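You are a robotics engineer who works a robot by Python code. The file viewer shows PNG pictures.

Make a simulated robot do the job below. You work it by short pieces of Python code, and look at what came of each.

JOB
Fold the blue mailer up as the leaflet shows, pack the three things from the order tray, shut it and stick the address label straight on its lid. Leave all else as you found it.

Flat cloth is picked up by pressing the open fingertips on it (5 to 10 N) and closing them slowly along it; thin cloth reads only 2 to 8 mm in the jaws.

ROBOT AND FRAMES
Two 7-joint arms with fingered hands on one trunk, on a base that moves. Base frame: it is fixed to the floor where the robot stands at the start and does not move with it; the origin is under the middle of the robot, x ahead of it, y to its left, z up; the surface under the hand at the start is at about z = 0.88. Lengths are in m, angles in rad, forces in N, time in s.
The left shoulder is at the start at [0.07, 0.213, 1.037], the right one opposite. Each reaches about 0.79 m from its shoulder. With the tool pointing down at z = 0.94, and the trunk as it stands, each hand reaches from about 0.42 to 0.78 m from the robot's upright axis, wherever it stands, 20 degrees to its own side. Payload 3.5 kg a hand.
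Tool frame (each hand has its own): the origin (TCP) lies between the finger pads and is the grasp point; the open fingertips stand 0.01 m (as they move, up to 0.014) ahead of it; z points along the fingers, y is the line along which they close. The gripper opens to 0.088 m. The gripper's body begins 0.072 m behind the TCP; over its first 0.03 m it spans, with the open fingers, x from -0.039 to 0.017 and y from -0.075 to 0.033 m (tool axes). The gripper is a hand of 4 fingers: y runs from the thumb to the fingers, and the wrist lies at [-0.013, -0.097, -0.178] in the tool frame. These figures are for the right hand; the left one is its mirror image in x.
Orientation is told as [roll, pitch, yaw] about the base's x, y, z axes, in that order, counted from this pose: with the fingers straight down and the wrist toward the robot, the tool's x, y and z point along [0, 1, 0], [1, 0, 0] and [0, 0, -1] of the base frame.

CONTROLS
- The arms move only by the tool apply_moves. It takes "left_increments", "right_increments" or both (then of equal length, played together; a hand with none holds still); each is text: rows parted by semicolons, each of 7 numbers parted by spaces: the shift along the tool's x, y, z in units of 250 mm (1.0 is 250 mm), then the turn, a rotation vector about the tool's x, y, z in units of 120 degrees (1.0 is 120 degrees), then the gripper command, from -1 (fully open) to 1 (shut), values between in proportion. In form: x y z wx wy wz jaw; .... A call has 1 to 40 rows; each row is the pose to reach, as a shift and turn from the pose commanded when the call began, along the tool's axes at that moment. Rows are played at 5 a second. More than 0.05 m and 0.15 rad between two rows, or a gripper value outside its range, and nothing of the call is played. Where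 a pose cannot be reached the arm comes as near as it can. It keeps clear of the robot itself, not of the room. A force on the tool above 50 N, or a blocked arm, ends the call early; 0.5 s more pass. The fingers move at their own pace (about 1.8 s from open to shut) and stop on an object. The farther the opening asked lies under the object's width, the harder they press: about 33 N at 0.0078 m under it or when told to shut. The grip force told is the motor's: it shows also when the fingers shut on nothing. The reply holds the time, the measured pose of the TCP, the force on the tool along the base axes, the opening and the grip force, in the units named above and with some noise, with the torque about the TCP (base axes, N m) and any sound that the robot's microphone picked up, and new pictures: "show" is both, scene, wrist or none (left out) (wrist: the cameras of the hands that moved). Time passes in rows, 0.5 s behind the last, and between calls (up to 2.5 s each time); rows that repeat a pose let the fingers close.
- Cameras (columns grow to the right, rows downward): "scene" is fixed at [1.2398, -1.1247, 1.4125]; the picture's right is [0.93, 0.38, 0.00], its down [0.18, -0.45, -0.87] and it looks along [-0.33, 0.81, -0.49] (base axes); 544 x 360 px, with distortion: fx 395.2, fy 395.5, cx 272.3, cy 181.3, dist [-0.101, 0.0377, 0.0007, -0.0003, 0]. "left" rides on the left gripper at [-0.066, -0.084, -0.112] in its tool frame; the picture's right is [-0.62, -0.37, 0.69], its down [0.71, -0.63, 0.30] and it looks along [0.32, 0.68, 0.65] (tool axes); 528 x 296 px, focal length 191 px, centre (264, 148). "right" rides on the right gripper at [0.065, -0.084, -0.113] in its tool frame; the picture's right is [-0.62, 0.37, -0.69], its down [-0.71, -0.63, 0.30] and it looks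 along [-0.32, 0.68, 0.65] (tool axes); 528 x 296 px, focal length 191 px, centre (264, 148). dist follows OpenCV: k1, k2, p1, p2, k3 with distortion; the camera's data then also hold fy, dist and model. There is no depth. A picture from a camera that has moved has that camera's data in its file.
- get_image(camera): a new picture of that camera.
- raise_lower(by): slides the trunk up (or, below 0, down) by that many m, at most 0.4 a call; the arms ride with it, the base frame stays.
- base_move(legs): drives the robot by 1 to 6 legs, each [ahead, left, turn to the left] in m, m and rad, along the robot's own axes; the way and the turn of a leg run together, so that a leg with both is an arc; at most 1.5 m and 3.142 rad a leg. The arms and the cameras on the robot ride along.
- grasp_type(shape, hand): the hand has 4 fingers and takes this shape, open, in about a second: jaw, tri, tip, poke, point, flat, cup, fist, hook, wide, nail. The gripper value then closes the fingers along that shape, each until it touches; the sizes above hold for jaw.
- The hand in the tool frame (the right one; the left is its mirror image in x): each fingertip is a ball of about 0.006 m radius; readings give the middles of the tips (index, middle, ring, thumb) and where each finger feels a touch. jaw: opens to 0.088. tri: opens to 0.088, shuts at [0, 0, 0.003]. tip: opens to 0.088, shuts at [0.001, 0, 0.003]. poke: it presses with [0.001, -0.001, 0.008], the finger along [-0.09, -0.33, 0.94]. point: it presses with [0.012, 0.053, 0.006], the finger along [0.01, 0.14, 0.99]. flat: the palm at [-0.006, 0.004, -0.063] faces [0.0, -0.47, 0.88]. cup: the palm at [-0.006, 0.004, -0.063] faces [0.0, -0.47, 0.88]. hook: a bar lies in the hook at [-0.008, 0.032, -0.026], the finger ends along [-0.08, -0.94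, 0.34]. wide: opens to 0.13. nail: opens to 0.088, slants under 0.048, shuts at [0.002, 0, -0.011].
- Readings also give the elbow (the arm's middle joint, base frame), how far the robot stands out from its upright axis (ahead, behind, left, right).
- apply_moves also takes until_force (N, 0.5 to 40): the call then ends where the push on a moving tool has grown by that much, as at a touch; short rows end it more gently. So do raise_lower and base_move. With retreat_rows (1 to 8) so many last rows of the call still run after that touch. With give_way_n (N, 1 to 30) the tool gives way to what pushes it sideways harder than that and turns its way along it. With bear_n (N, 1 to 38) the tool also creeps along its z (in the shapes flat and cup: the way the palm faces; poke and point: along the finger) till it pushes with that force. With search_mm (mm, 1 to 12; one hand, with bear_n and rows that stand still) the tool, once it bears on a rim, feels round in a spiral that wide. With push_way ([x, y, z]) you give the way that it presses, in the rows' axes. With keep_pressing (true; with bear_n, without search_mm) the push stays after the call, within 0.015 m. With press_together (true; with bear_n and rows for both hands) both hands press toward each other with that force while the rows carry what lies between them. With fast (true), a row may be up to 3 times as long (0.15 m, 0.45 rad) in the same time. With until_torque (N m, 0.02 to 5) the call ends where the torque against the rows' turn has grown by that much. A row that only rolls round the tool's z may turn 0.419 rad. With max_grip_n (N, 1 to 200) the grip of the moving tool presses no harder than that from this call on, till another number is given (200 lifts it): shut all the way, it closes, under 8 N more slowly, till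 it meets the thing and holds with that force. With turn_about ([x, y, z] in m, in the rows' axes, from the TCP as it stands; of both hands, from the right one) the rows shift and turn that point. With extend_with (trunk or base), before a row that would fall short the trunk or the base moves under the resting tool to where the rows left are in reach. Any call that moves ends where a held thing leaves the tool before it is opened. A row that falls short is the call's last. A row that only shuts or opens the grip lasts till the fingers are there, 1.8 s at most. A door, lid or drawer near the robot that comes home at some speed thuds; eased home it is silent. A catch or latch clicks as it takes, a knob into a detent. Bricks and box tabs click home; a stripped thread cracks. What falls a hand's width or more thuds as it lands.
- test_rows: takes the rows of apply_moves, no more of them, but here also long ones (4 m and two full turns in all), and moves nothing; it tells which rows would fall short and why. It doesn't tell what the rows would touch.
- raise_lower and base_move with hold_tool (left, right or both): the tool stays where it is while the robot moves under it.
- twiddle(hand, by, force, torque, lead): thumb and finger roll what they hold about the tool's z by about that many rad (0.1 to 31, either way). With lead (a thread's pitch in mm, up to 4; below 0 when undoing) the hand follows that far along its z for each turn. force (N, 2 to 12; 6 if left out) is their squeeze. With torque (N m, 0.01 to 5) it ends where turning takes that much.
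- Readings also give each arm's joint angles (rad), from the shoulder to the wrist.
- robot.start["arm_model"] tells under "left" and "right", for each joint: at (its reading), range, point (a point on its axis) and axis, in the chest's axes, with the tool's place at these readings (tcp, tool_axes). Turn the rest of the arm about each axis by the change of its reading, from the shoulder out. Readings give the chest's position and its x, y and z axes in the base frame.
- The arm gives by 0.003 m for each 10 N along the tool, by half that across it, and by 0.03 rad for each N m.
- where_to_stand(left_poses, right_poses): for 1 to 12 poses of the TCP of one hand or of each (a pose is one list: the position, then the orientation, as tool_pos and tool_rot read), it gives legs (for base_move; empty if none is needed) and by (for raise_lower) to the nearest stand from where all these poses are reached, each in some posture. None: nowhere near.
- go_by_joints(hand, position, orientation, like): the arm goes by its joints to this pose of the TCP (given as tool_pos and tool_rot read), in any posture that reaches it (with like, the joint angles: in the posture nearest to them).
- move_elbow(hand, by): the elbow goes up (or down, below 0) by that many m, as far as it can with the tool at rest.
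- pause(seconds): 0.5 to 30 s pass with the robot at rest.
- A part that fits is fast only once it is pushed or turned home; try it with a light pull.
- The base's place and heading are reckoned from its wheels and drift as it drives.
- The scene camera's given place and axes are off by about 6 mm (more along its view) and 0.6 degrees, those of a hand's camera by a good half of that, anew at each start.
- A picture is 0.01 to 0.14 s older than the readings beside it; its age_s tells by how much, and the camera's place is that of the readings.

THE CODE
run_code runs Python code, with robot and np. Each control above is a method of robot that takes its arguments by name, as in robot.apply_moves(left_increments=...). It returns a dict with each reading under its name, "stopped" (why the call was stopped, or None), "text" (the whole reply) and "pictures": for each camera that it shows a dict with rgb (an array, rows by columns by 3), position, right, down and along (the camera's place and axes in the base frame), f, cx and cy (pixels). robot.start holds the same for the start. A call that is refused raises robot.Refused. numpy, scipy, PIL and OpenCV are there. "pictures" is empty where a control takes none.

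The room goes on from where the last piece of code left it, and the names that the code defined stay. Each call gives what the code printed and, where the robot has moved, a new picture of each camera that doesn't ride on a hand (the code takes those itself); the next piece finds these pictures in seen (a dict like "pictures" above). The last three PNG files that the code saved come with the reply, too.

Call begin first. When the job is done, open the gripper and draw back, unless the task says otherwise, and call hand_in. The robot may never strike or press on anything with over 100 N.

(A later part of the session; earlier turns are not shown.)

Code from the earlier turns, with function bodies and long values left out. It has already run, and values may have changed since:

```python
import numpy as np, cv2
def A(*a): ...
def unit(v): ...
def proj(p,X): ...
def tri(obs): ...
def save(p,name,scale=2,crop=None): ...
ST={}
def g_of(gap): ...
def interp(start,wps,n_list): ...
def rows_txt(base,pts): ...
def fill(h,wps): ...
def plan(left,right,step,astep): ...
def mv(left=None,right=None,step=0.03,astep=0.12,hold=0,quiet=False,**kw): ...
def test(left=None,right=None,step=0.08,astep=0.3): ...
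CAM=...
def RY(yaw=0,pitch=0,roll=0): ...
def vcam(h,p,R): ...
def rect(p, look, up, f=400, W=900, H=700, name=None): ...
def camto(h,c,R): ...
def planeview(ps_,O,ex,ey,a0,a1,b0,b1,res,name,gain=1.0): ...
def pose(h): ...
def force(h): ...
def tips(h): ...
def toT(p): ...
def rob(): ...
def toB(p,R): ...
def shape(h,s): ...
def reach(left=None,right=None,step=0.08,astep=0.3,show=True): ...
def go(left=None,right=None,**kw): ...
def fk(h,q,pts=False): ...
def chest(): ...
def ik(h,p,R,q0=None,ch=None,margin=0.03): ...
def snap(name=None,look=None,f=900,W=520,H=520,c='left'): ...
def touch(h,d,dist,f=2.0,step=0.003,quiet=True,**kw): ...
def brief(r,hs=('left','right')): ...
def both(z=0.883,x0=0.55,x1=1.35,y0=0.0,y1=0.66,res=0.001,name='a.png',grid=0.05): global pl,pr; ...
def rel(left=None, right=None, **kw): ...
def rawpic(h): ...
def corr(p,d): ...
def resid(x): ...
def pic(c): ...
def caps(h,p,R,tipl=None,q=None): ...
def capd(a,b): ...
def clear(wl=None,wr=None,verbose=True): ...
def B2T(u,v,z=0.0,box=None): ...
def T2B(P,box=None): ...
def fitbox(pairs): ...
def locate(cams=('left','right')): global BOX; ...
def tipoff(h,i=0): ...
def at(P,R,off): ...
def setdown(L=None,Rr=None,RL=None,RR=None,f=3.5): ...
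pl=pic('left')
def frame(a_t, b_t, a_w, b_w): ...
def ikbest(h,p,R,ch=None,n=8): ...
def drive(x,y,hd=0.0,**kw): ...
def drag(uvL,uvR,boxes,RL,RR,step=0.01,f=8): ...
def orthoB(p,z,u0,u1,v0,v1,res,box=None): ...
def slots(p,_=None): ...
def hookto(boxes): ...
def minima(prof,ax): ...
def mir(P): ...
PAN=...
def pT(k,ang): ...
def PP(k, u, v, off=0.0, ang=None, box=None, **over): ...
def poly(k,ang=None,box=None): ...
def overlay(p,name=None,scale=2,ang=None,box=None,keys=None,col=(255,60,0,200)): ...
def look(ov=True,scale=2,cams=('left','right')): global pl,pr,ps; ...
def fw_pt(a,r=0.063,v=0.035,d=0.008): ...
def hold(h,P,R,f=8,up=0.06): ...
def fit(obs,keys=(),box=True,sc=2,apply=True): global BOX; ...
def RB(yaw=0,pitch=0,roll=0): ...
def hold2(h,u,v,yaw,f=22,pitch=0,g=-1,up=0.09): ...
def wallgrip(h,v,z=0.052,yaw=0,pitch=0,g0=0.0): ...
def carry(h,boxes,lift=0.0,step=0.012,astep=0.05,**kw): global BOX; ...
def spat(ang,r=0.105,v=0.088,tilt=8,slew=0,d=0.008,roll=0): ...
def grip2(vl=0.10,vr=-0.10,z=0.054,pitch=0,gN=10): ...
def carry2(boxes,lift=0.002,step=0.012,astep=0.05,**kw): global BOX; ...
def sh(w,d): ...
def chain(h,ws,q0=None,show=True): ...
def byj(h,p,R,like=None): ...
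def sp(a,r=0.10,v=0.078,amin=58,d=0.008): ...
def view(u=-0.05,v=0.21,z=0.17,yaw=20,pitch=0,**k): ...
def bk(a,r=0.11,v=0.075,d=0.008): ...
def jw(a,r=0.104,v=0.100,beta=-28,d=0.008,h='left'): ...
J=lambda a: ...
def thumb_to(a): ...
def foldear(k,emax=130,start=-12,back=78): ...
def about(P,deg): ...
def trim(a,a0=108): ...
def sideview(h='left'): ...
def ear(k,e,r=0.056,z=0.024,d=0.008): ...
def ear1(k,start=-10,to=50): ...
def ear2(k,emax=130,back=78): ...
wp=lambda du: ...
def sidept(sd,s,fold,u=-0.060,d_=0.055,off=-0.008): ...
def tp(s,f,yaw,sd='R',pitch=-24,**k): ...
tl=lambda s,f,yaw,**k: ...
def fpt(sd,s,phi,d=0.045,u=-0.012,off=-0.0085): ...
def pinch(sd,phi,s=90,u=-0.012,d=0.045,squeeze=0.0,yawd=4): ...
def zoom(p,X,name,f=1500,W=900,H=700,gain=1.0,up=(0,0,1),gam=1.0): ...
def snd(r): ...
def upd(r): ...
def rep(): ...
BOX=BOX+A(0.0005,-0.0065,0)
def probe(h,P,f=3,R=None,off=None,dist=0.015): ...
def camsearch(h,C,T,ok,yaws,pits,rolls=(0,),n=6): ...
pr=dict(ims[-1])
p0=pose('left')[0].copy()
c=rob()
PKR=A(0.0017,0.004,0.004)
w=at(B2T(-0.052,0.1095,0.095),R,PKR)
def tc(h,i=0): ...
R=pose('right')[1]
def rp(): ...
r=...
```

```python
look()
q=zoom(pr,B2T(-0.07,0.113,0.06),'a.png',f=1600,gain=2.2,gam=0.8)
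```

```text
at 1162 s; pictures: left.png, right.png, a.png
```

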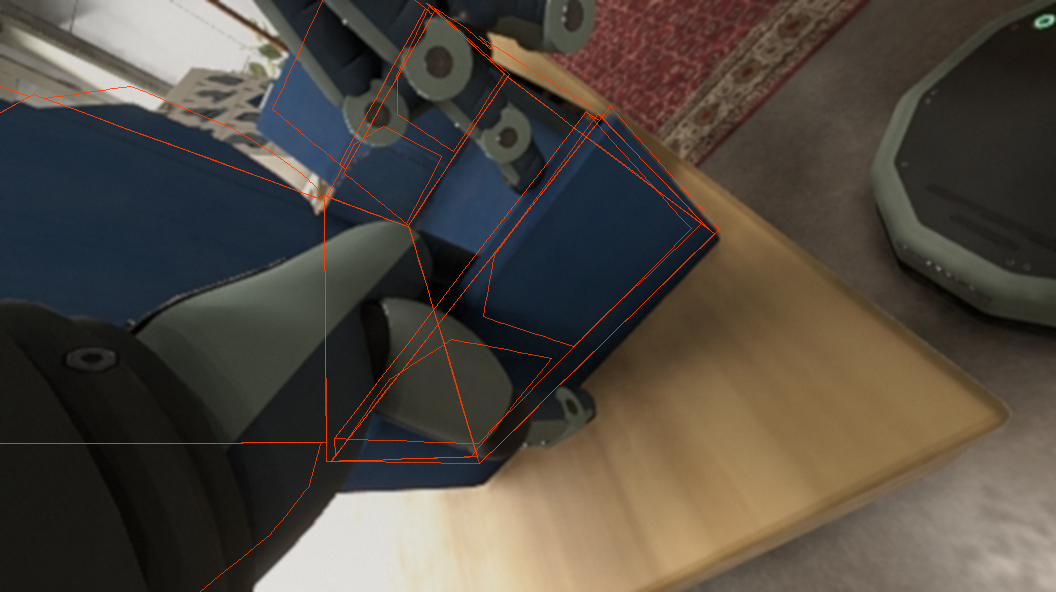

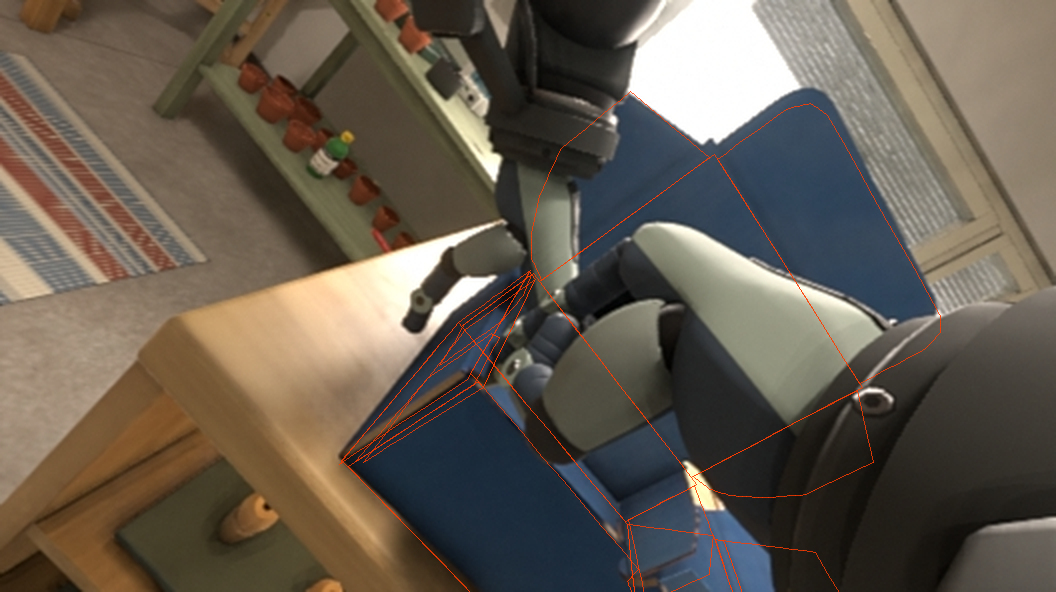

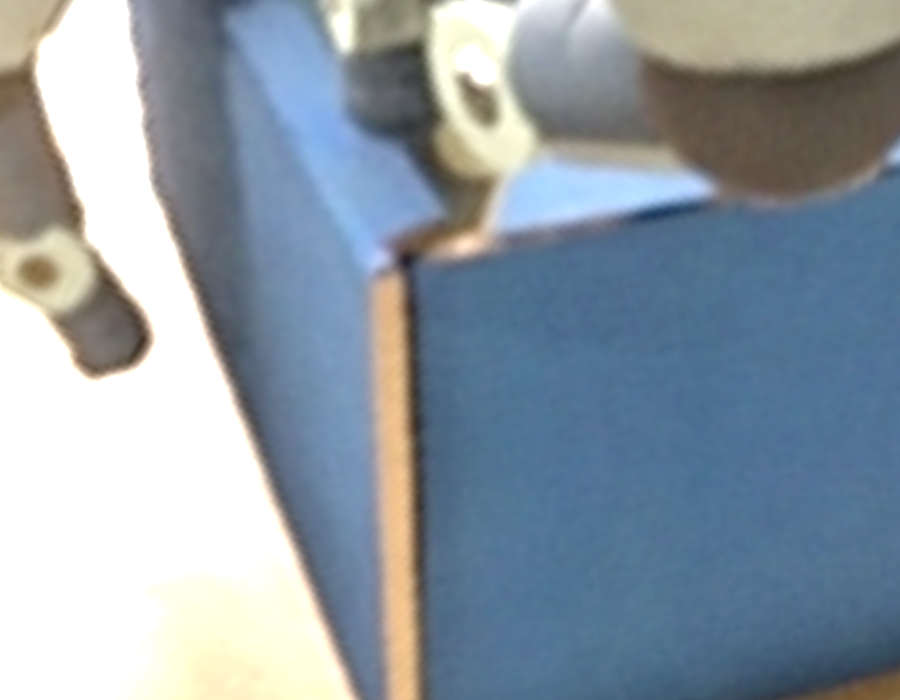

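```python
fit([(pl,'sL',-0.077,0.118,720,238),(pl,'sL',0.077,0.118,484,484),(pl,'sL',-0.077,0.191,612,114),(pr,'sL',-0.077,0.118,339,457)],keys=(),box=True)
print([T2B(t).round(4) for t in tips('left')])
def rp():
    print('L',[float(T2B(t).round(4)[1]) for t in tips('left')],'touch',[None if tc('left',i) is None else float(tc('left',i)[1]) for i in range(4)],force('left').round(1),ST['left_gripper_force'],'| R',T2B(pose('right')[0]).round(4),tc('right'),force('right').round(1))
p=T2B(pose('left')[0])
r=go(left=[(B2T(p[0],0.1105,p[2]),RB(-89,0))],step=0.002,hold=1,quiet=True); rp()
for gN in (4,7,10,14):
    r=mv(left=[(None,None,1.0)],hold=6,max_grip_n=gN,quiet=True); rp()
    if 'click' in r['text']: break
look(ov=False)
q=zoom(pr,B2T(-0.07,0.113,0.06),'a.png',f=1600,gain=2.2,gam=0.8)
```

```text
box [0.5605 0.4331 5.7112] {} res [ 0.2 -0.9 -0.1  0.  -0.4  0.6 -0.8  0.2]
[array([-0.0065,  0.0957,  0.021 ]), array([0.0066, 0.0949, 0.0211]), array([0.0219, 0.094 , 0.0244]), array([0.0001, 0.1345, 0.0223])]
L [0.0937, 0.0933, 0.0916, 0.1309] touch [0.0992, 0.0992, None, None] [ 0.8 -1.7 -0.1] 0.1 | R [-0.0575  0.1073  0.0826] [-0.0484  0.1114  0.0766] [-1.4  0.3 12. ]
L [0.094, 0.0937, 0.0948, 0.1232] touch [0.0984, 0.0994, None, 0.117] [0.6 0.4 0.1] 4.0 | R [-0.0572  0.1073  0.0826] [-0.0486  0.1115  0.0769] [-1.4  0.5 11.7]
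L [0.0952, 0.0936, 0.0955, 0.1215] touch [0.0995, 0.0994, 0.0997, 0.1178] [ 1.5 -0.5  0.4] 6.9 | R [-0.0571  0.1072  0.0827] [-0.0485  0.1104  0.0772] [-1.1 -0.  12.7]
L [0.0959, 0.0938, 0.0957, 0.1217] touch [0.0984, 0.0996, 0.1005, 0.1179] [0.7 0.2 0.4] 9.8 | R [-0.0571  0.1072  0.0827] [-0.0478  0.1109  0.0776] [-0.4  0.5 12.7]
L [0.0969, 0.097, 0.0967, 0.1224] touch [0.1008, 0.0997, 0.1011, 0.1175] [0.5 0.8 0.2] 13.8 | R [-0.0571  0.1072  0.0828] [-0.0485  0.1113  0.0781] [-1.4  0.9 13. ]
at 1171 s; pictures: scene, left.png, right.png, a.png
```

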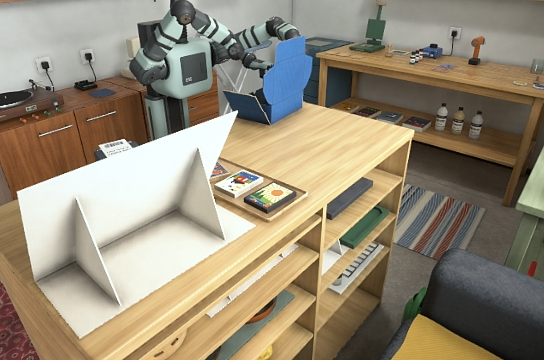

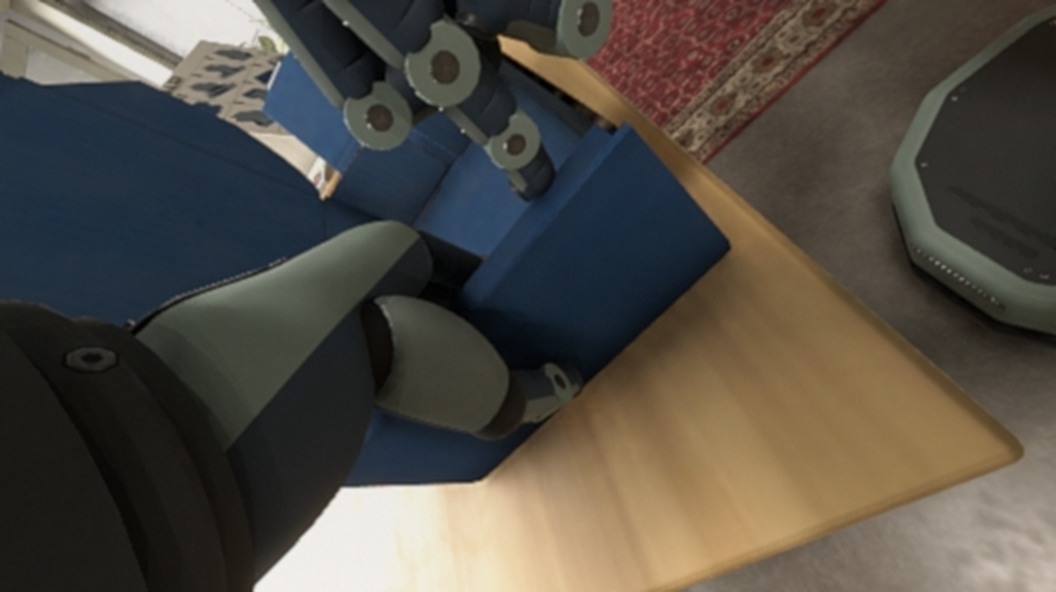

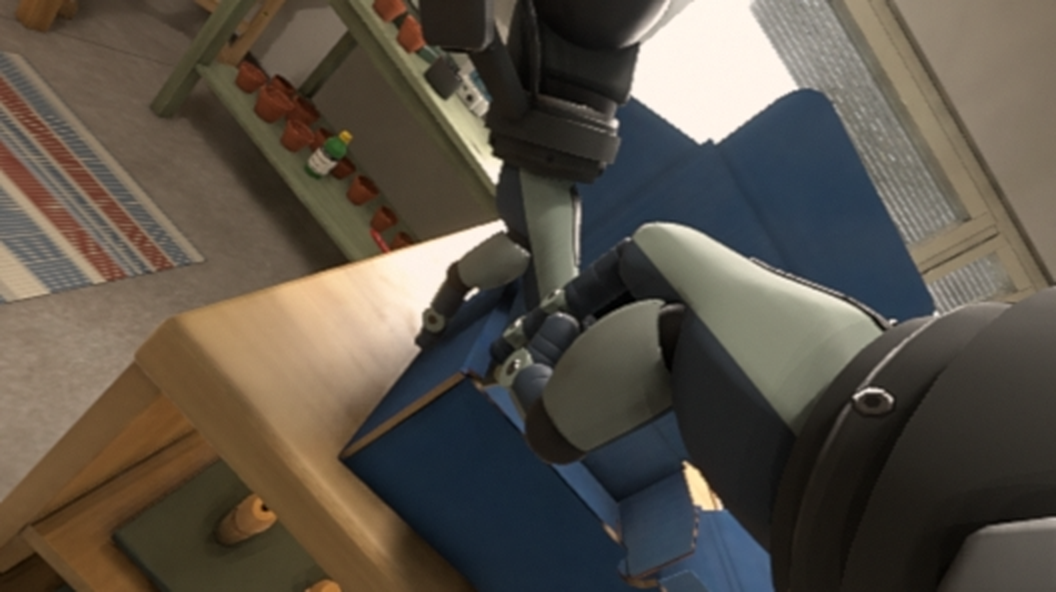

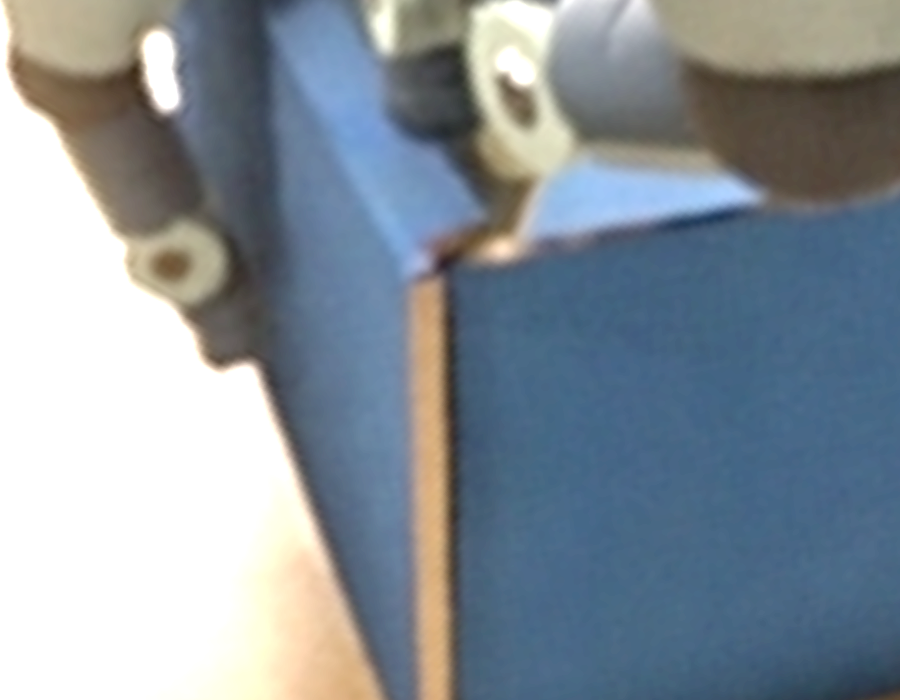

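```python
for gN in (17,20,23,26):
    r=mv(left=[(None,None,1.0)],hold=6,max_grip_n=gN,quiet=True); rp()
    if 'click' in r['text'] or np.mean([T2B(t)[1] for t in tips('left')[:3]])>0.1015: break
look(ov=False)
q=zoom(pr,B2T(-0.07,0.113,0.06),'a.png',f=1600,gain=2.2,gam=0.8)
```

```text
L [0.0989, 0.0982, 0.0973, 0.1228] touch [0.1021, 0.1016, 0.1018, 0.1188] [-1.   1.1 -0.4] 17.2 | R [-0.0573  0.1061  0.0827] [-0.0483  0.1098  0.0768] [-0.9  1.  13.5]
L [0.1035, 0.1031, 0.1026, 0.1204] touch [0.1072, 0.1067, 0.1062, 0.1163] [-0.   3.8  0.1] 20.2 | R [-0.0571  0.1053  0.0823] [-0.0485  0.1089  0.078 ] [-1.  -3.5 12.5]
at 1174 s; pictures: scene, left.png, right.png, a.png
```

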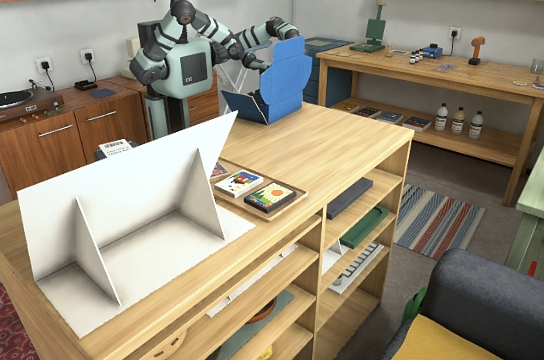

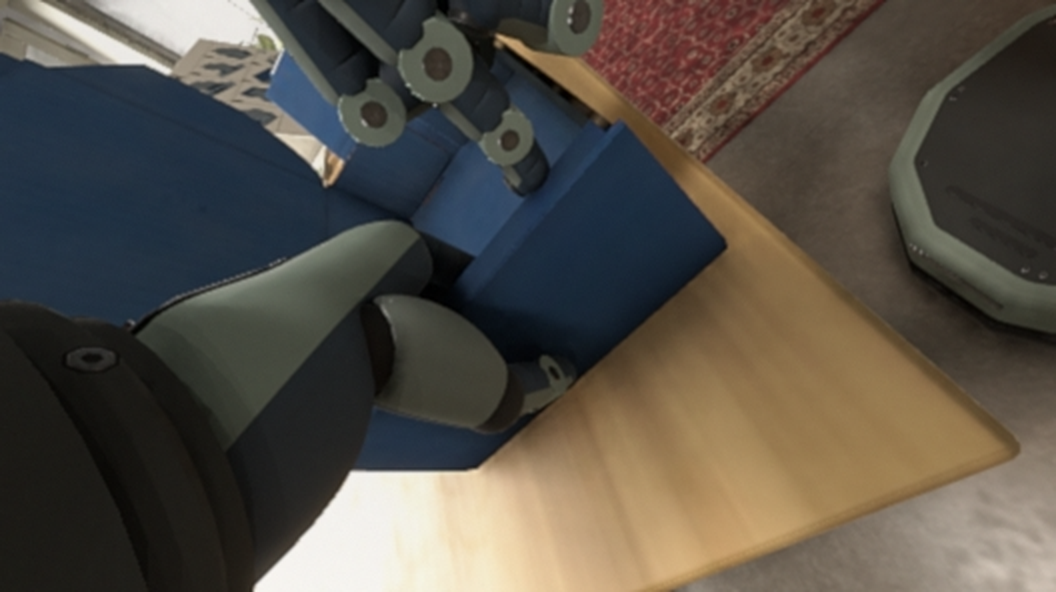

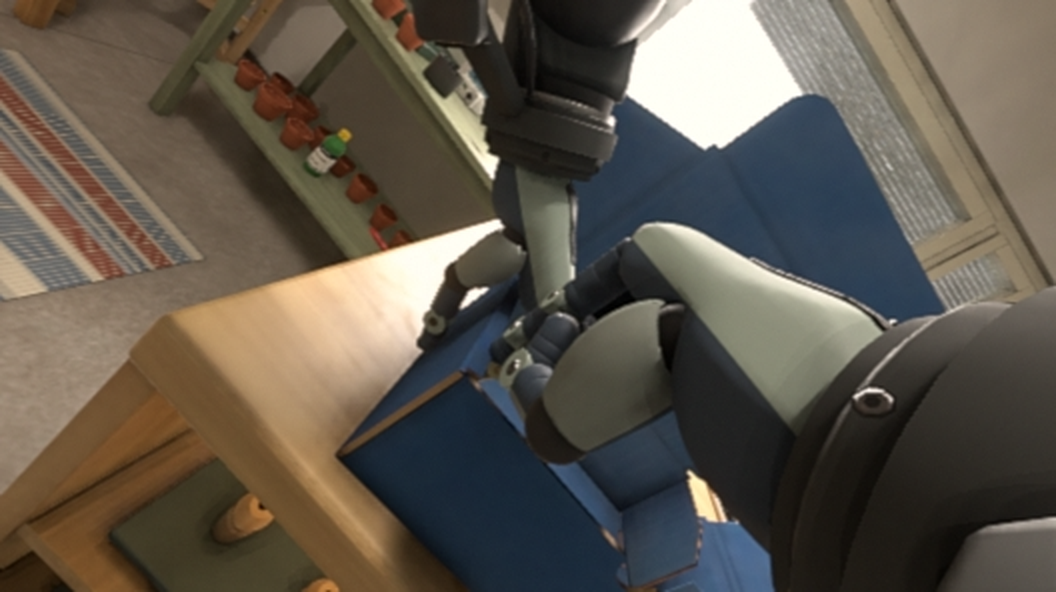

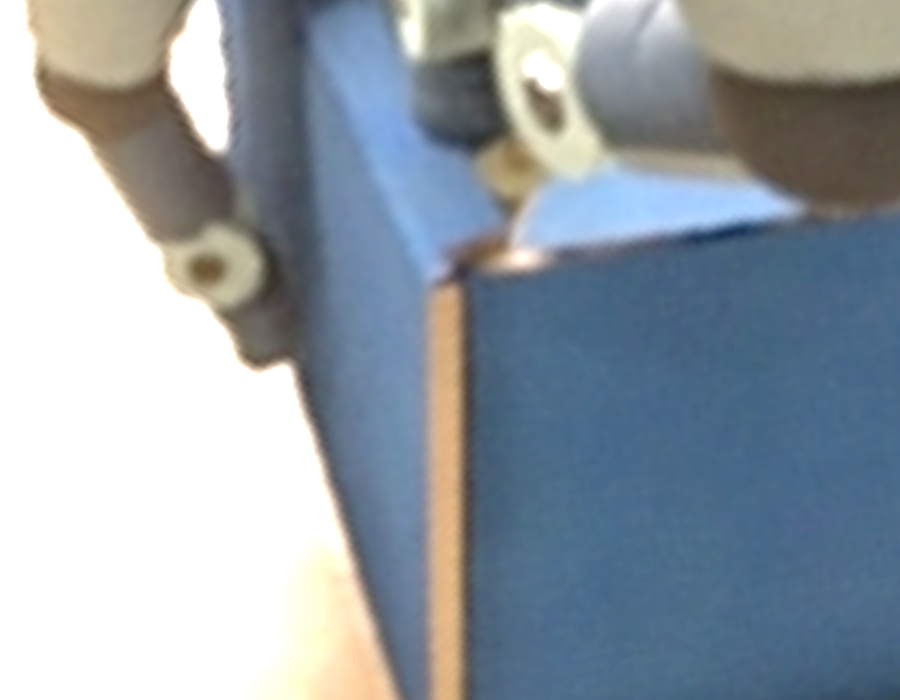

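```python
print([k for k in ST if 'stopped' not in k and 'reach' not in k])
r=rel(right=(-0.003,-0.003,0.03),step=0.005,quiet=True,hold=1); rp()
go(right=[(B2T(-0.06,0.0,0.13),RB(0,-10))],quiet=True)
look()
camsearch('right',B2T(-0.058,0.082,0.13),B2T(-0.045,0.112,0.0),lambda p:p[2]>0.012 and p[0]<0.045,(-40,-30,-20,-10,0),(-10,0,10),(-10,0,10),14)
```

```text
['clock', 'left_tool_pos', 'left_tool_rot', 'left_contact_force', 'left_moment', 'left_finger_gap', 'left_gripper_force', 'left_shape', 'left_fingertips', 'left_joint angles', 'left_elbow', 'right_tool_pos', 'right_tool_rot', 'right_contact_force', 'right_moment', 'right_finger_gap', 'right_gripper_force', 'right_shape', 'right_fingertips', 'right_joint angles', 'right_elbow', 'trunk travel left (down, up)', 'robot x, y, heading', 'stands out', 'chest position', 'chest axes', 'arm_model', "right joints allow a turn about the tool's z of", 'left_mean force', 'right_mean force', "left joints allow a turn about the tool's z of", 'left_touch', 'right_touch', 'right_still pressing with', 'left_still pressing with']
L [0.0991, 0.0997, 0.1001, 0.1177] touch [0.1038, 0.1031, 0.1038, 0.1132] [0.6 0.2 1.1] 20.5 | R [-0.0589  0.1038  0.1054] None [-1.1 -0.  -0.4]
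(np.float64(0.62), 0, 10, -10, array([37., 96.]), array([ 0.007, -0.002,  0.017]))
at 1177 s; pictures: scene, left.png, right.png
```

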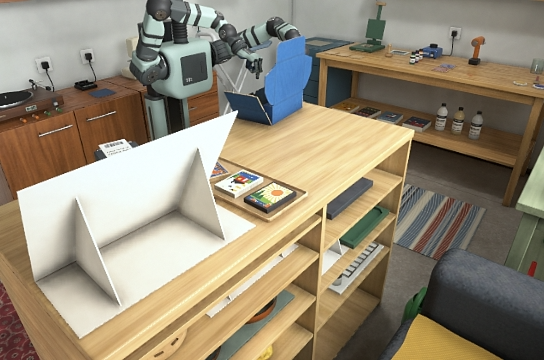

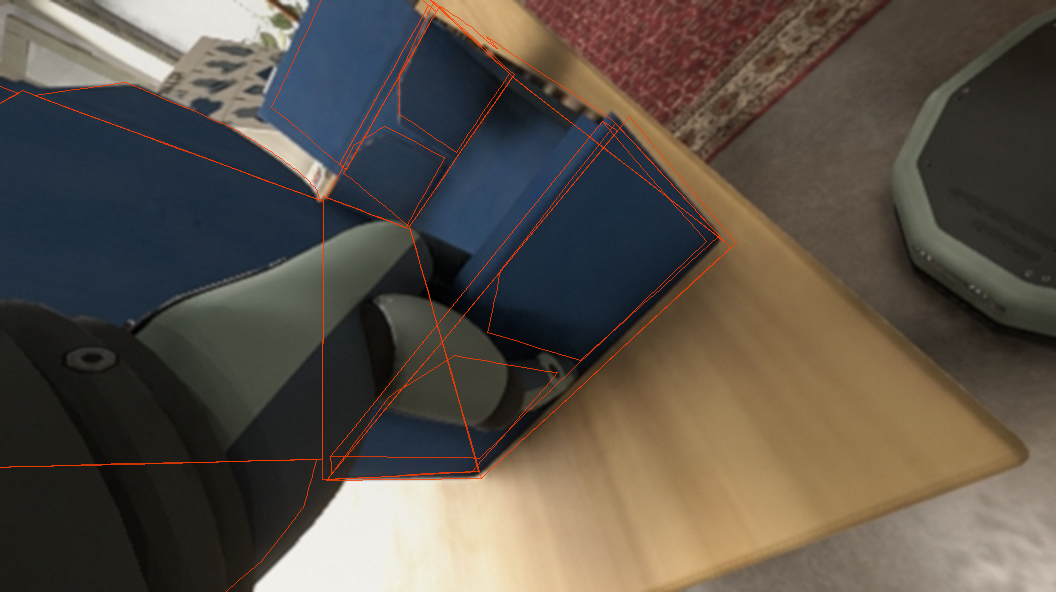

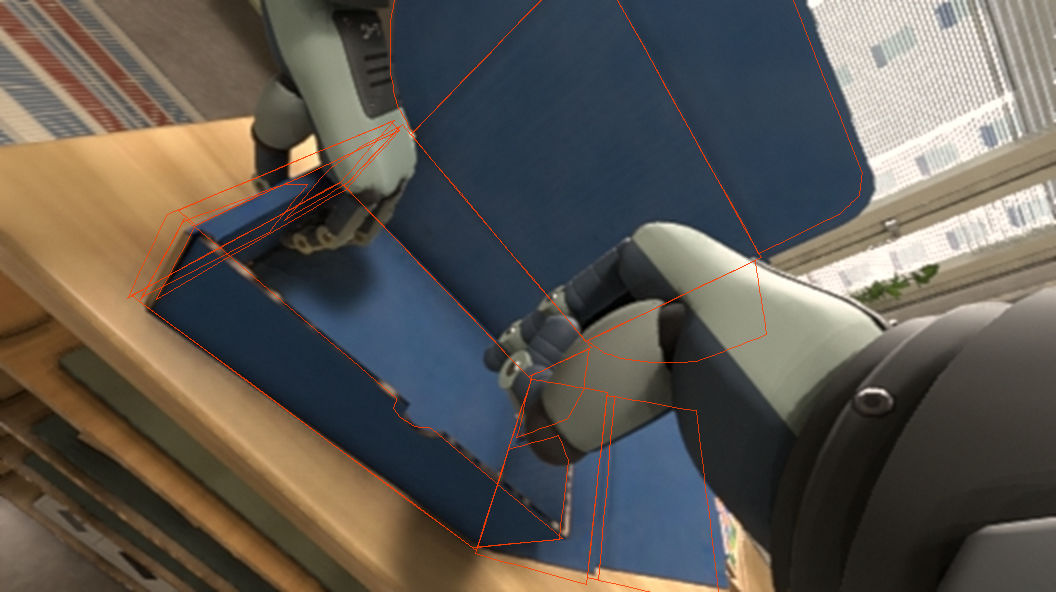

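```python
fit([(pl,'sL',-0.077,0.118,721,236),(pl,'sL',0.077,0.118,476,478),(pl,'sL',-0.077,0.191,614,115),(pr,'sL',-0.077,0.118,144,307),(pr,'floor',-0.076,-0.118,473,547)],keys=(),box=True)
R=RB(0,10,-10); P=B2T(-0.058,0.072,0.135)-R@CAM['right'][0]; print(T2B(P)); c=clear(None,(P,R))
if c>0.008:
    r=go(right=[(P+A(0,-0.03,0.09),R),(P+A(0,-0.03,0.0),R),(P,R)],hold=3,step=0.015,until_force=4)
    def avg(h,n=4):
        ims=[pic(h) for i in range(n)]; p=dict(ims[-1]); p['rgb']=np.mean([x['rgb'].astype(float) for x in ims],0).astype(np.uint8); return p
    pr=avg('right'); save(pr,'right.png')
    q=zoom(pr,B2T(-0.04,0.11,0.0),'a.png',f=1800,gain=3.5,gam=0.8,up=(0,1,0)); print(T2B(pr['position']))
```

```text
box [0.5645 0.4293 6.7444] {} res [ 0.3  0.9  0.9 -1.7 -0.8 -0.4 -0.8 -1.   5.6 -0.2]
[ 0.0074 -0.0116  0.0219]
left ik err 0.0000 q [ 2.1   0.6   1.06  1.42  0.75 -0.78 -1.86] lowest 0.056 th1
right ik err 0.0000 q [ 2.28 -0.16  0.83  1.27  0.95 -0.41 -0.32] lowest 0.06 th1
hand-hand [(np.float64(0.026), 'palm1', 'cam'), (np.float64(0.034), 'f0a', 'cam'), (np.float64(0.043), 'th1', 'cam')]
t=1186.3 stop=None
  right p=[0.5734 0.4171 0.9035] rpy=[-10.1   9.9   6.6] F=[-1.1 -0.1  0.9] gap=0.0005 g=0.1
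  | left_touch: [[-0.0048, 0.0083, 0.0024], [0.0096, 0.0083, 0.0022], [0.0237, 0.0082, -0.0007], [-0.0005, -0.0006, 0.0012]]
[-0.0607  0.069   0.1382]
at 1186 s; pictures: scene, right.png, a.png
```

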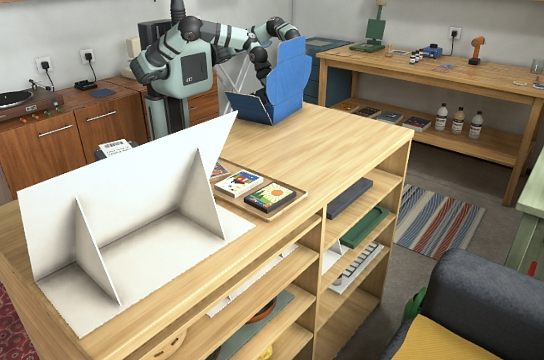

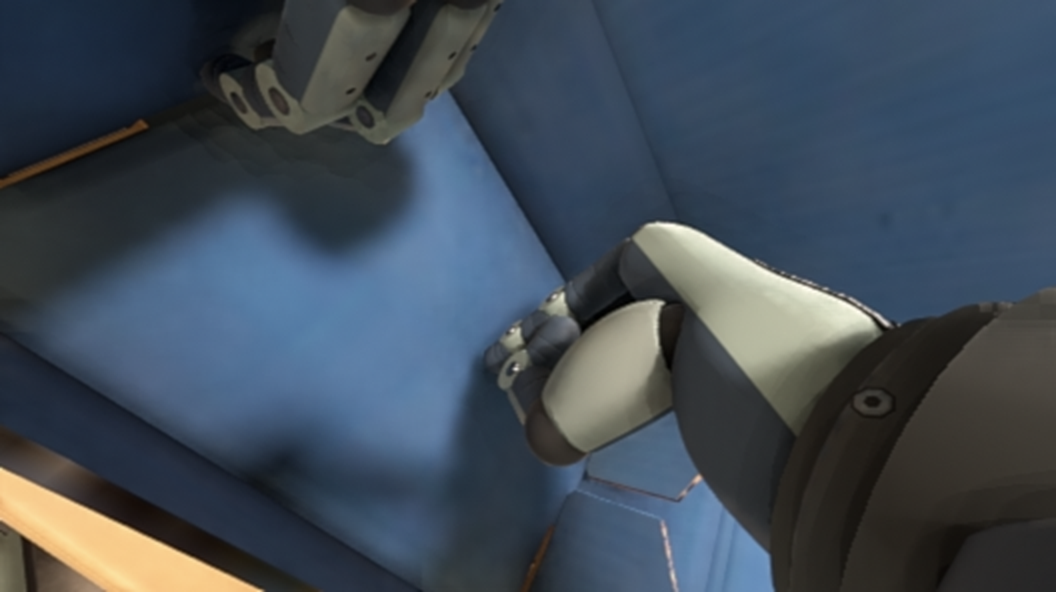

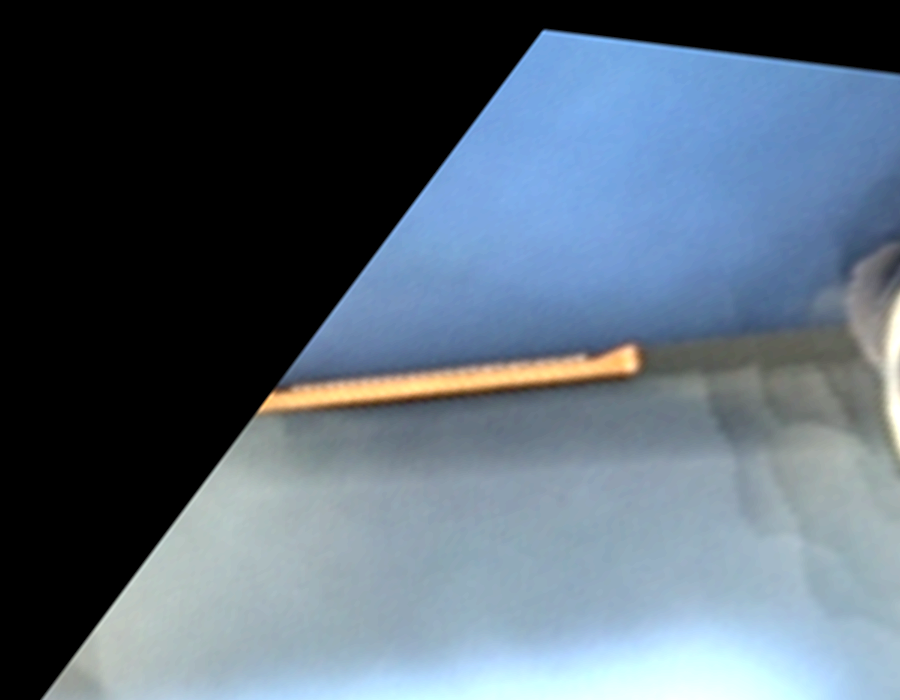

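```python
p,R=pose('right')
go(right=[(p+A(0,-0.03,0.0),R),(p+A(0,-0.03,0.09),R)],quiet=True,step=0.015)
R=RB(50,0); P=B2T(-0.05,-0.045,0.128)-R@CAM['right'][0]; print(T2B(P),proj(vcam('right',P,R),B2T(-0.04,-0.112,0)))
P=P-(B2T(0.03,0)-B2T(0,0))*(T2B(P)[0]>0.04)
print(T2B(P)); c=clear(None,(P,R))
if c>0.01:
    r=go(right=[(P+A(0,0,0.1),R),(P,R)],hold=3,step=0.02,until_force=4)
    pr=avg('right'); save(pr,'right.png')
    q=zoom(pr,B2T(-0.035,-0.112,0.0),'a.png',f=2400,gain=2.0,gam=0.8,up=(0,-1,0)); print(T2B(pr['position']))
```

```text
[ 0.0538 -0.0224  0.015 ] [[ 60.4153 432.5421]]
[ 0.0238 -0.0224  0.015 ]
left ik err 0.0000 q [ 2.1   0.6   1.06  1.43  0.75 -0.77 -1.86] lowest 0.057 th1
right ik err 0.0000 q [ 2.16  0.25  0.86  1.39  0.4  -0.46 -1.08] lowest 0.048 th1
hand-hand [(np.float64(0.064), 'f2a', 'f0a'), (np.float64(0.065), 'f2a', 'f0b'), (np.float64(0.065), 'f2b', 'f0a')]
t=1195.1 stop=None
  right p=[0.5914 0.4094 0.8967] rpy=[-0.2  0.  57.1] F=[-0.1  0.4 -0.6] gap=0.0005 g=0.0
  | left_touch: [[-0.0049, 0.0082, 0.002], [0.0091, 0.0082, 0.0022], [0.0223, 0.0069, -0.0016], [-0.0001, -0.0006, 0.0022]]
[-0.0799 -0.0506  0.1297]
at 1195 s; pictures: scene, right.png, a.png
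```

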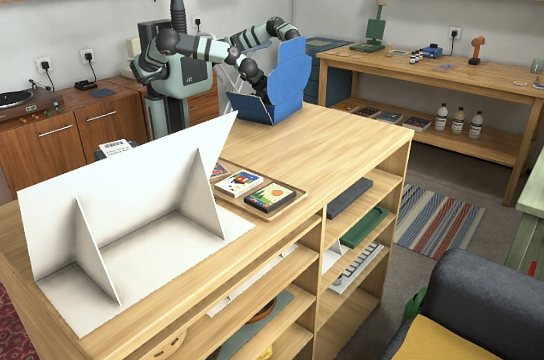

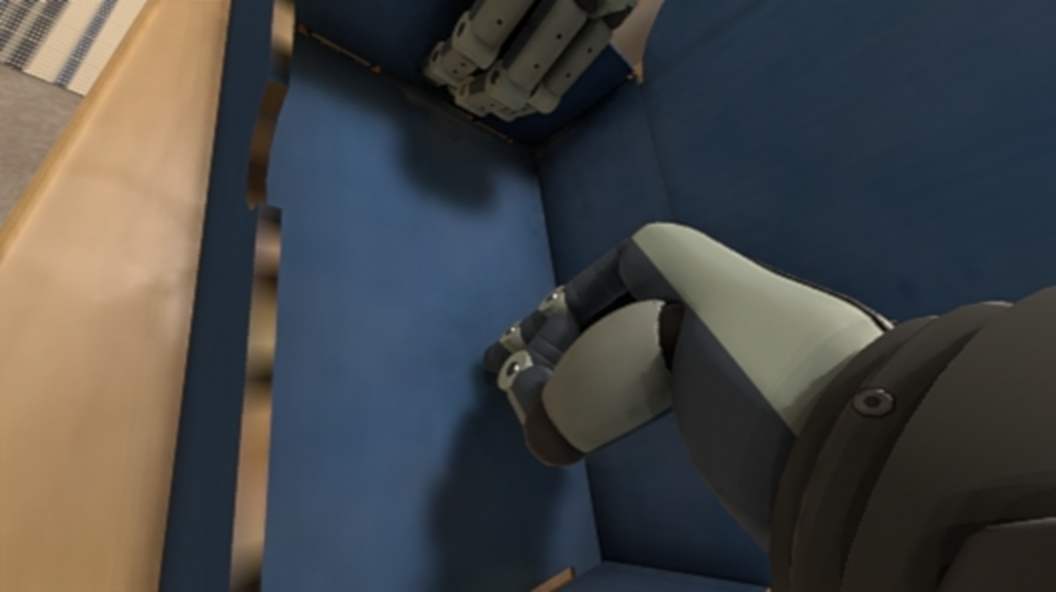

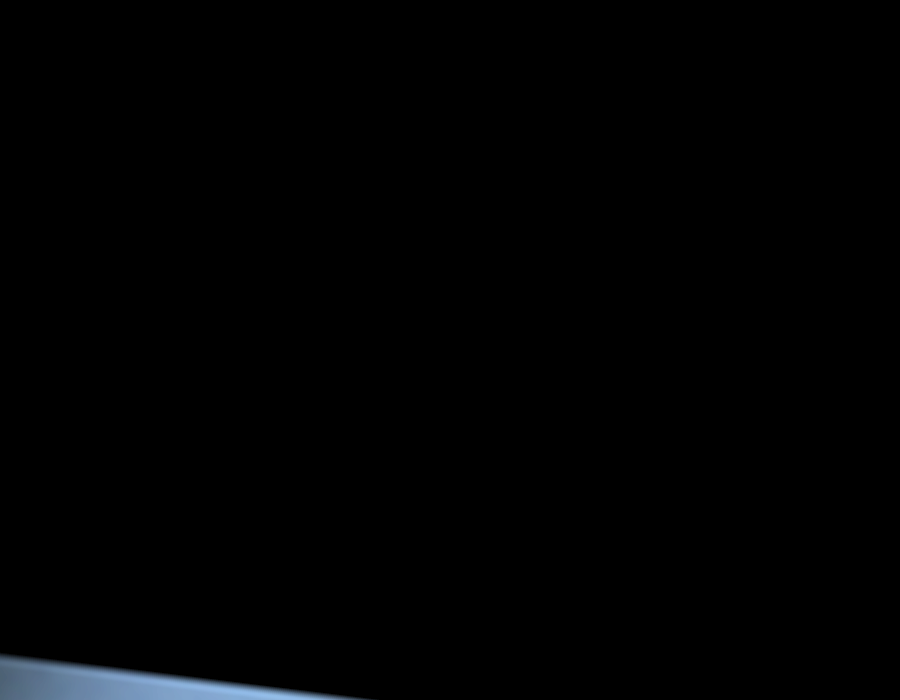

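```python
p,R=pose('right')
go(right=[(p+A(0,0,0.1),R)],quiet=True,step=0.02)
for C in (B2T(-0.06,-0.05,0.13),B2T(-0.10,-0.04,0.12)):
    camsearch('right',C,B2T(-0.03,-0.112,0.0),lambda p:p[2]>0.012 and p[0]<0.05 and abs(p[1])<0.085,(-40,-20,0,20,40),(-10,0,10,20),(-20,-10,0,10,20),6); print()
```

```text
(np.float64(0.21), 40, 10, -10, array([145., 269.]), array([ 0.044, -0.072,  0.017]))

(np.float64(0.26), 40, 20, -20, array([206., 218.]), array([ 0.003, -0.084,  0.012]))
(np.float64(0.43), 40, 10, -20, array([183., 242.]), array([ 0.016, -0.073,  0.023]))
(np.float64(0.6), 40, 0, -20, array([157., 273.]), array([ 0.028, -0.062,  0.036]))
(np.float64(0.82), 20, -10, -10, array([194., 266.]), array([ 0.023, -0.084,  0.036]))
(np.float64(0.93), 0, -10, 10, array([258., 246.]), array([ 0.004, -0.084,  0.014]))
at 1197 s; pictures: scene
```

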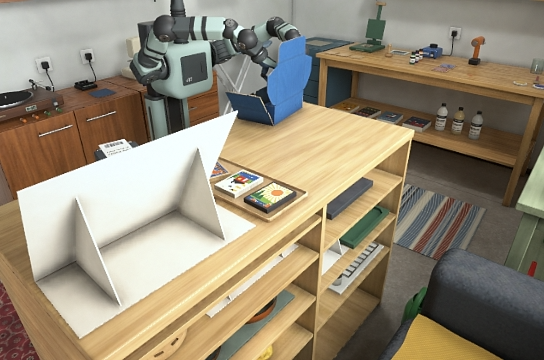

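```python
from matplotlib.path import Path as _P
```

```text
Traceback (most recent call last):
  File "code156", line 1, in <module>
    from matplotlib.path import Path as _P
ModuleNotFoundError: No module named 'matplotlib'
at 1197 s; pictures: none, as the robot has not moved
```

```python
def ptpoly(X,V):
    n=unit(np.cross(V[1]-V[0],V[2]-V[0])); ex=unit(V[1]-V[0]); ey=np.cross(n,ex)
    V2=((V-V[0])@np.array([ex,ey]).T*1000).astype(np.float32); out=[]
    for x in X:
        d=x-V[0]; s=cv2.pointPolygonTest(V2,(float(d@ex*1000),float(d@ey*1000)),True)/1000
        out.append(np.hypot(d@n,min(s,0)))
    return min(out)
def boxclear(h,w,tipl=None,skip=(),ang=None,n=4,show=True):
    p,R=w[:2]; q,e=ik(h,p,R); C=caps(h,np.array(p),R,ST[h+'_fingertips'] if tipl is None else tipl,q); res=[]
    for k in PAN:
        if k in skip: continue
        V=poly(k,ang)
        for c,(a,b,rad) in C.items():
            res.append((round(float(ptpoly([a+(b-a)*s for s in np.linspace(0,1,6)],V)-rad),3),c,k))
    res.sort()
    if show: print(h,'ik %.3f'%e,res[:n])
    return res[0][0]
R=RB(40,10,-10); P=B2T(0.04,-0.068,0.02)
c=boxclear('right',(P,R),skip=('floor',))
if c>0.004:
    r=go(right=[(P+A(-0.01,0,0.1),R),(P,R)],hold=3,step=0.02,until_force=4)
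    pr=avg('right'); save(pr,'right.png')
    q=zoom(pr,B2T(-0.035,-0.112,0.0),'a.png',f=2400,gain=2.0,gam=0.8,up=(0,-1,0)); print(T2B(pr['position']))
```

```text
right ik 0.000 [(-0.008, 'f2a', 'B'), (-0.007, 'f2b', 'B'), (-0.003, 'palm2', 'lid'), (-0.002, 'f2a', 'lid')]
at 1197 s; pictures: none, as the robot has not moved
```

```python
R=RB(40,10,-10); P=B2T(0.02,-0.068,0.02)
c=boxclear('right',(P,R),skip=('floor',))
if c>0.004:
    r=go(right=[(P+A(-0.01,0,0.1),R),(P,R)],hold=3,step=0.02,until_force=4)
    pr=avg('right'); save(pr,'right.png')
    q=zoom(pr,B2T(-0.035,-0.112,0.0),'a.png',f=2400,gain=2.0,gam=0.8,up=(0,-1,0)); print(T2B(pr['position']))
```

```text
right ik 0.000 [(0.012, 'f2a', 'B'), (0.013, 'f2b', 'B'), (0.017, 'f2a', 'lid'), (0.017, 'palm2', 'lid')]
t=1203.3 stop=None
  right p=[0.5923 0.3645 0.8955] rpy=[-9.6  9.9 46.5] F=[ 0.3 -0.  -0.9] gap=0.0005 g=0.0
  | left_touch: [[-0.0041, 0.0085, 0.0016], [0.0099, 0.0076, 0.0028], [0.0232, 0.0072, -0.0008], [-0.0007, -0.001, 0.002]]
[-0.0845 -0.0487  0.1292]
at 1203 s; pictures: scene, right.png, a.png
```

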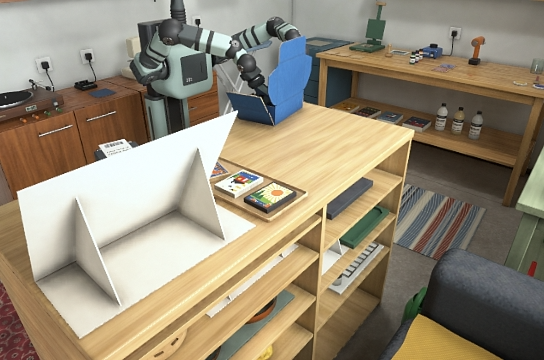

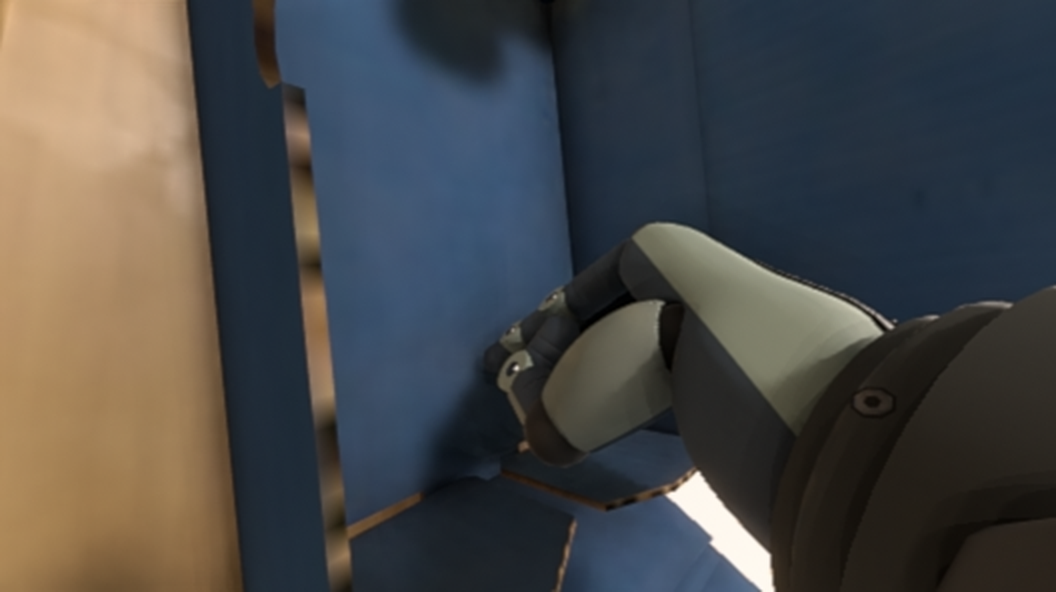

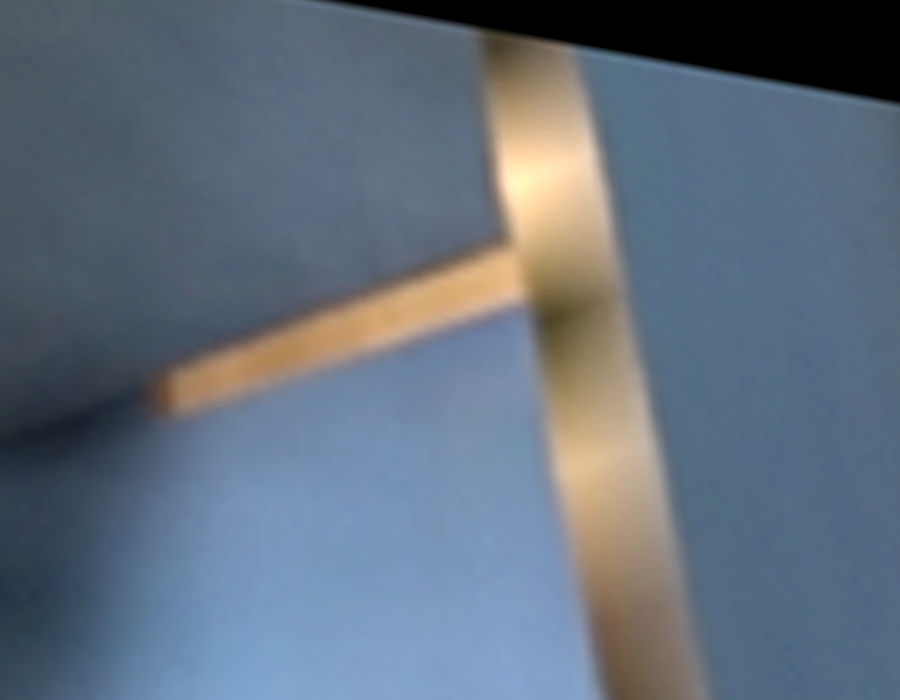

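```python
p,R=pose('right')
R2=RB(62,-8); P2=B2T(0.03,0.018,0.02)
print(T2B(P2+R2@CAM['right'][0]),proj(vcam('right',P2,R2),B2T(-0.04,0.11,0))); c=boxclear('right',(P2,R2),skip=('floor',)); c2=clear(None,(P2,R2))
if c>0.004 and c2>0.01:
    go(right=[(p+A(-0.01,0,0.1),R),(P2+A(-0.01,-0.02,0.1),R2),(P2,R2)],quiet=True,step=0.02,hold=2)
    pa=avg('right',6); zoom(pa,B2T(-0.035,0.11,0.003),'a.png',f=2600,gain=3.5,gam=0.8,H=400); print(T2B(pa['position']))
    r=mv(left=[(None,None,g_of(0.034))],hold=6)
    print([T2B(t).round(4) for t in tips('left')])
    pb=avg('right',6); zoom(pb,B2T(-0.035,0.11,0.003),'b.png',f=2600,gain=3.5,gam=0.8,H=400)
```

```text
[-0.0738 -0.0388  0.1202] [[179.5431  69.7964]]
right ik 0.000 [(0.01, 'f2a', 'B'), (0.011, 'f2b', 'B'), (0.014, 'f2a', 'lid'), (0.014, 'palm2', 'lid')]
left ik err 0.0000 q [ 2.1   0.6   1.06  1.43  0.75 -0.77 -1.86] lowest 0.057 th1
right ik err 0.0000 q [ 2.07  0.24  0.92  1.31  0.26 -0.52 -1.23] lowest 0.047 th1
hand-hand [(np.float64(0.025), 'f2a', 'f0a'), (np.float64(0.026), 'f2a', 'f0b'), (np.float64(0.026), 'f2b', 'f0a')]
[-0.0742 -0.0426  0.1219]
t=1209.8 stop=None
  left p=[0.5494 0.5437 0.9052] rpy=[ -0.2   0.2 -83.1] F=[-0.1  0.2  0.8] gap=0.0337 g=0.1
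[array([-0.0055,  0.092 ,  0.0208]), array([0.0081, 0.0918, 0.0201]), array([0.0213, 0.092 , 0.024 ]), array([-0.001 ,  0.1389,  0.0215])]
at 1210 s; pictures: scene, a.png, b.png
```

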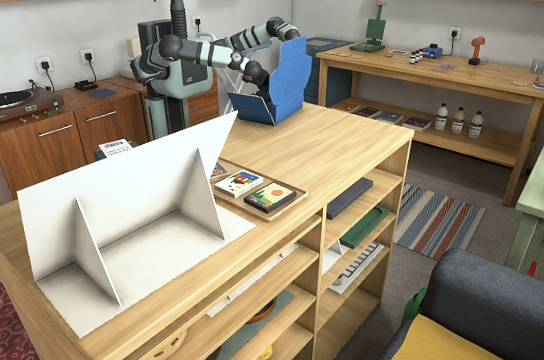

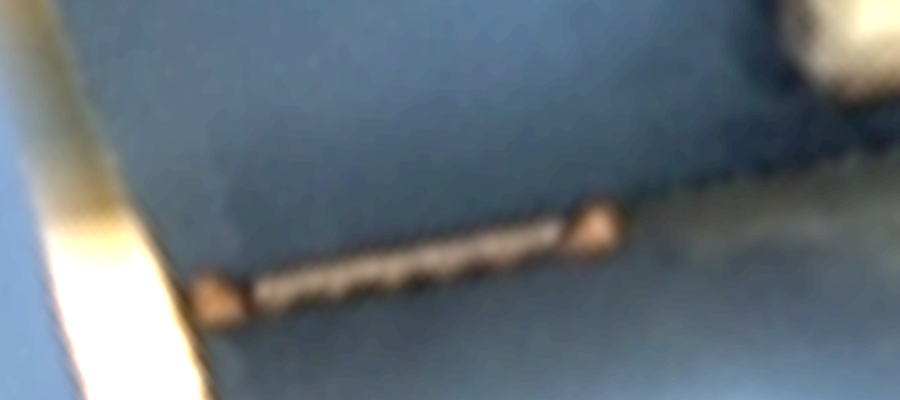

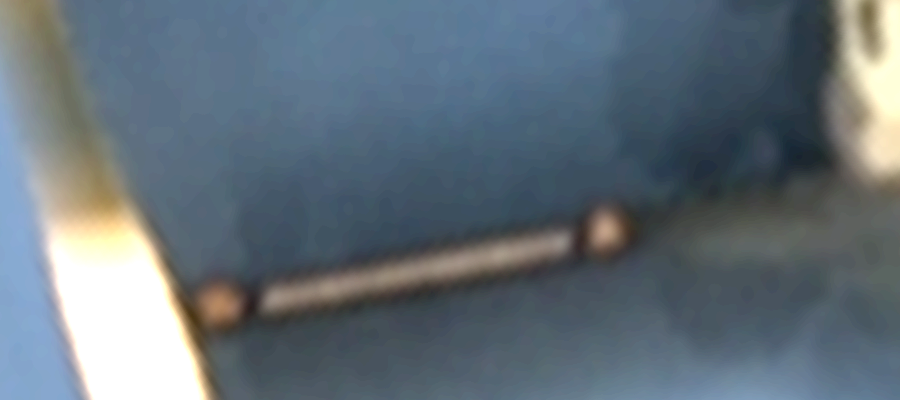

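```python
p,R=pose('right')
go(right=[(p+A(-0.01,-0.01,0.1),R),(B2T(-0.07,0.03,0.14),RB(25,-25))],quiet=True,step=0.02,hold=1)
look()
```

```text
at 1213 s; pictures: scene, left.png, right.png
```

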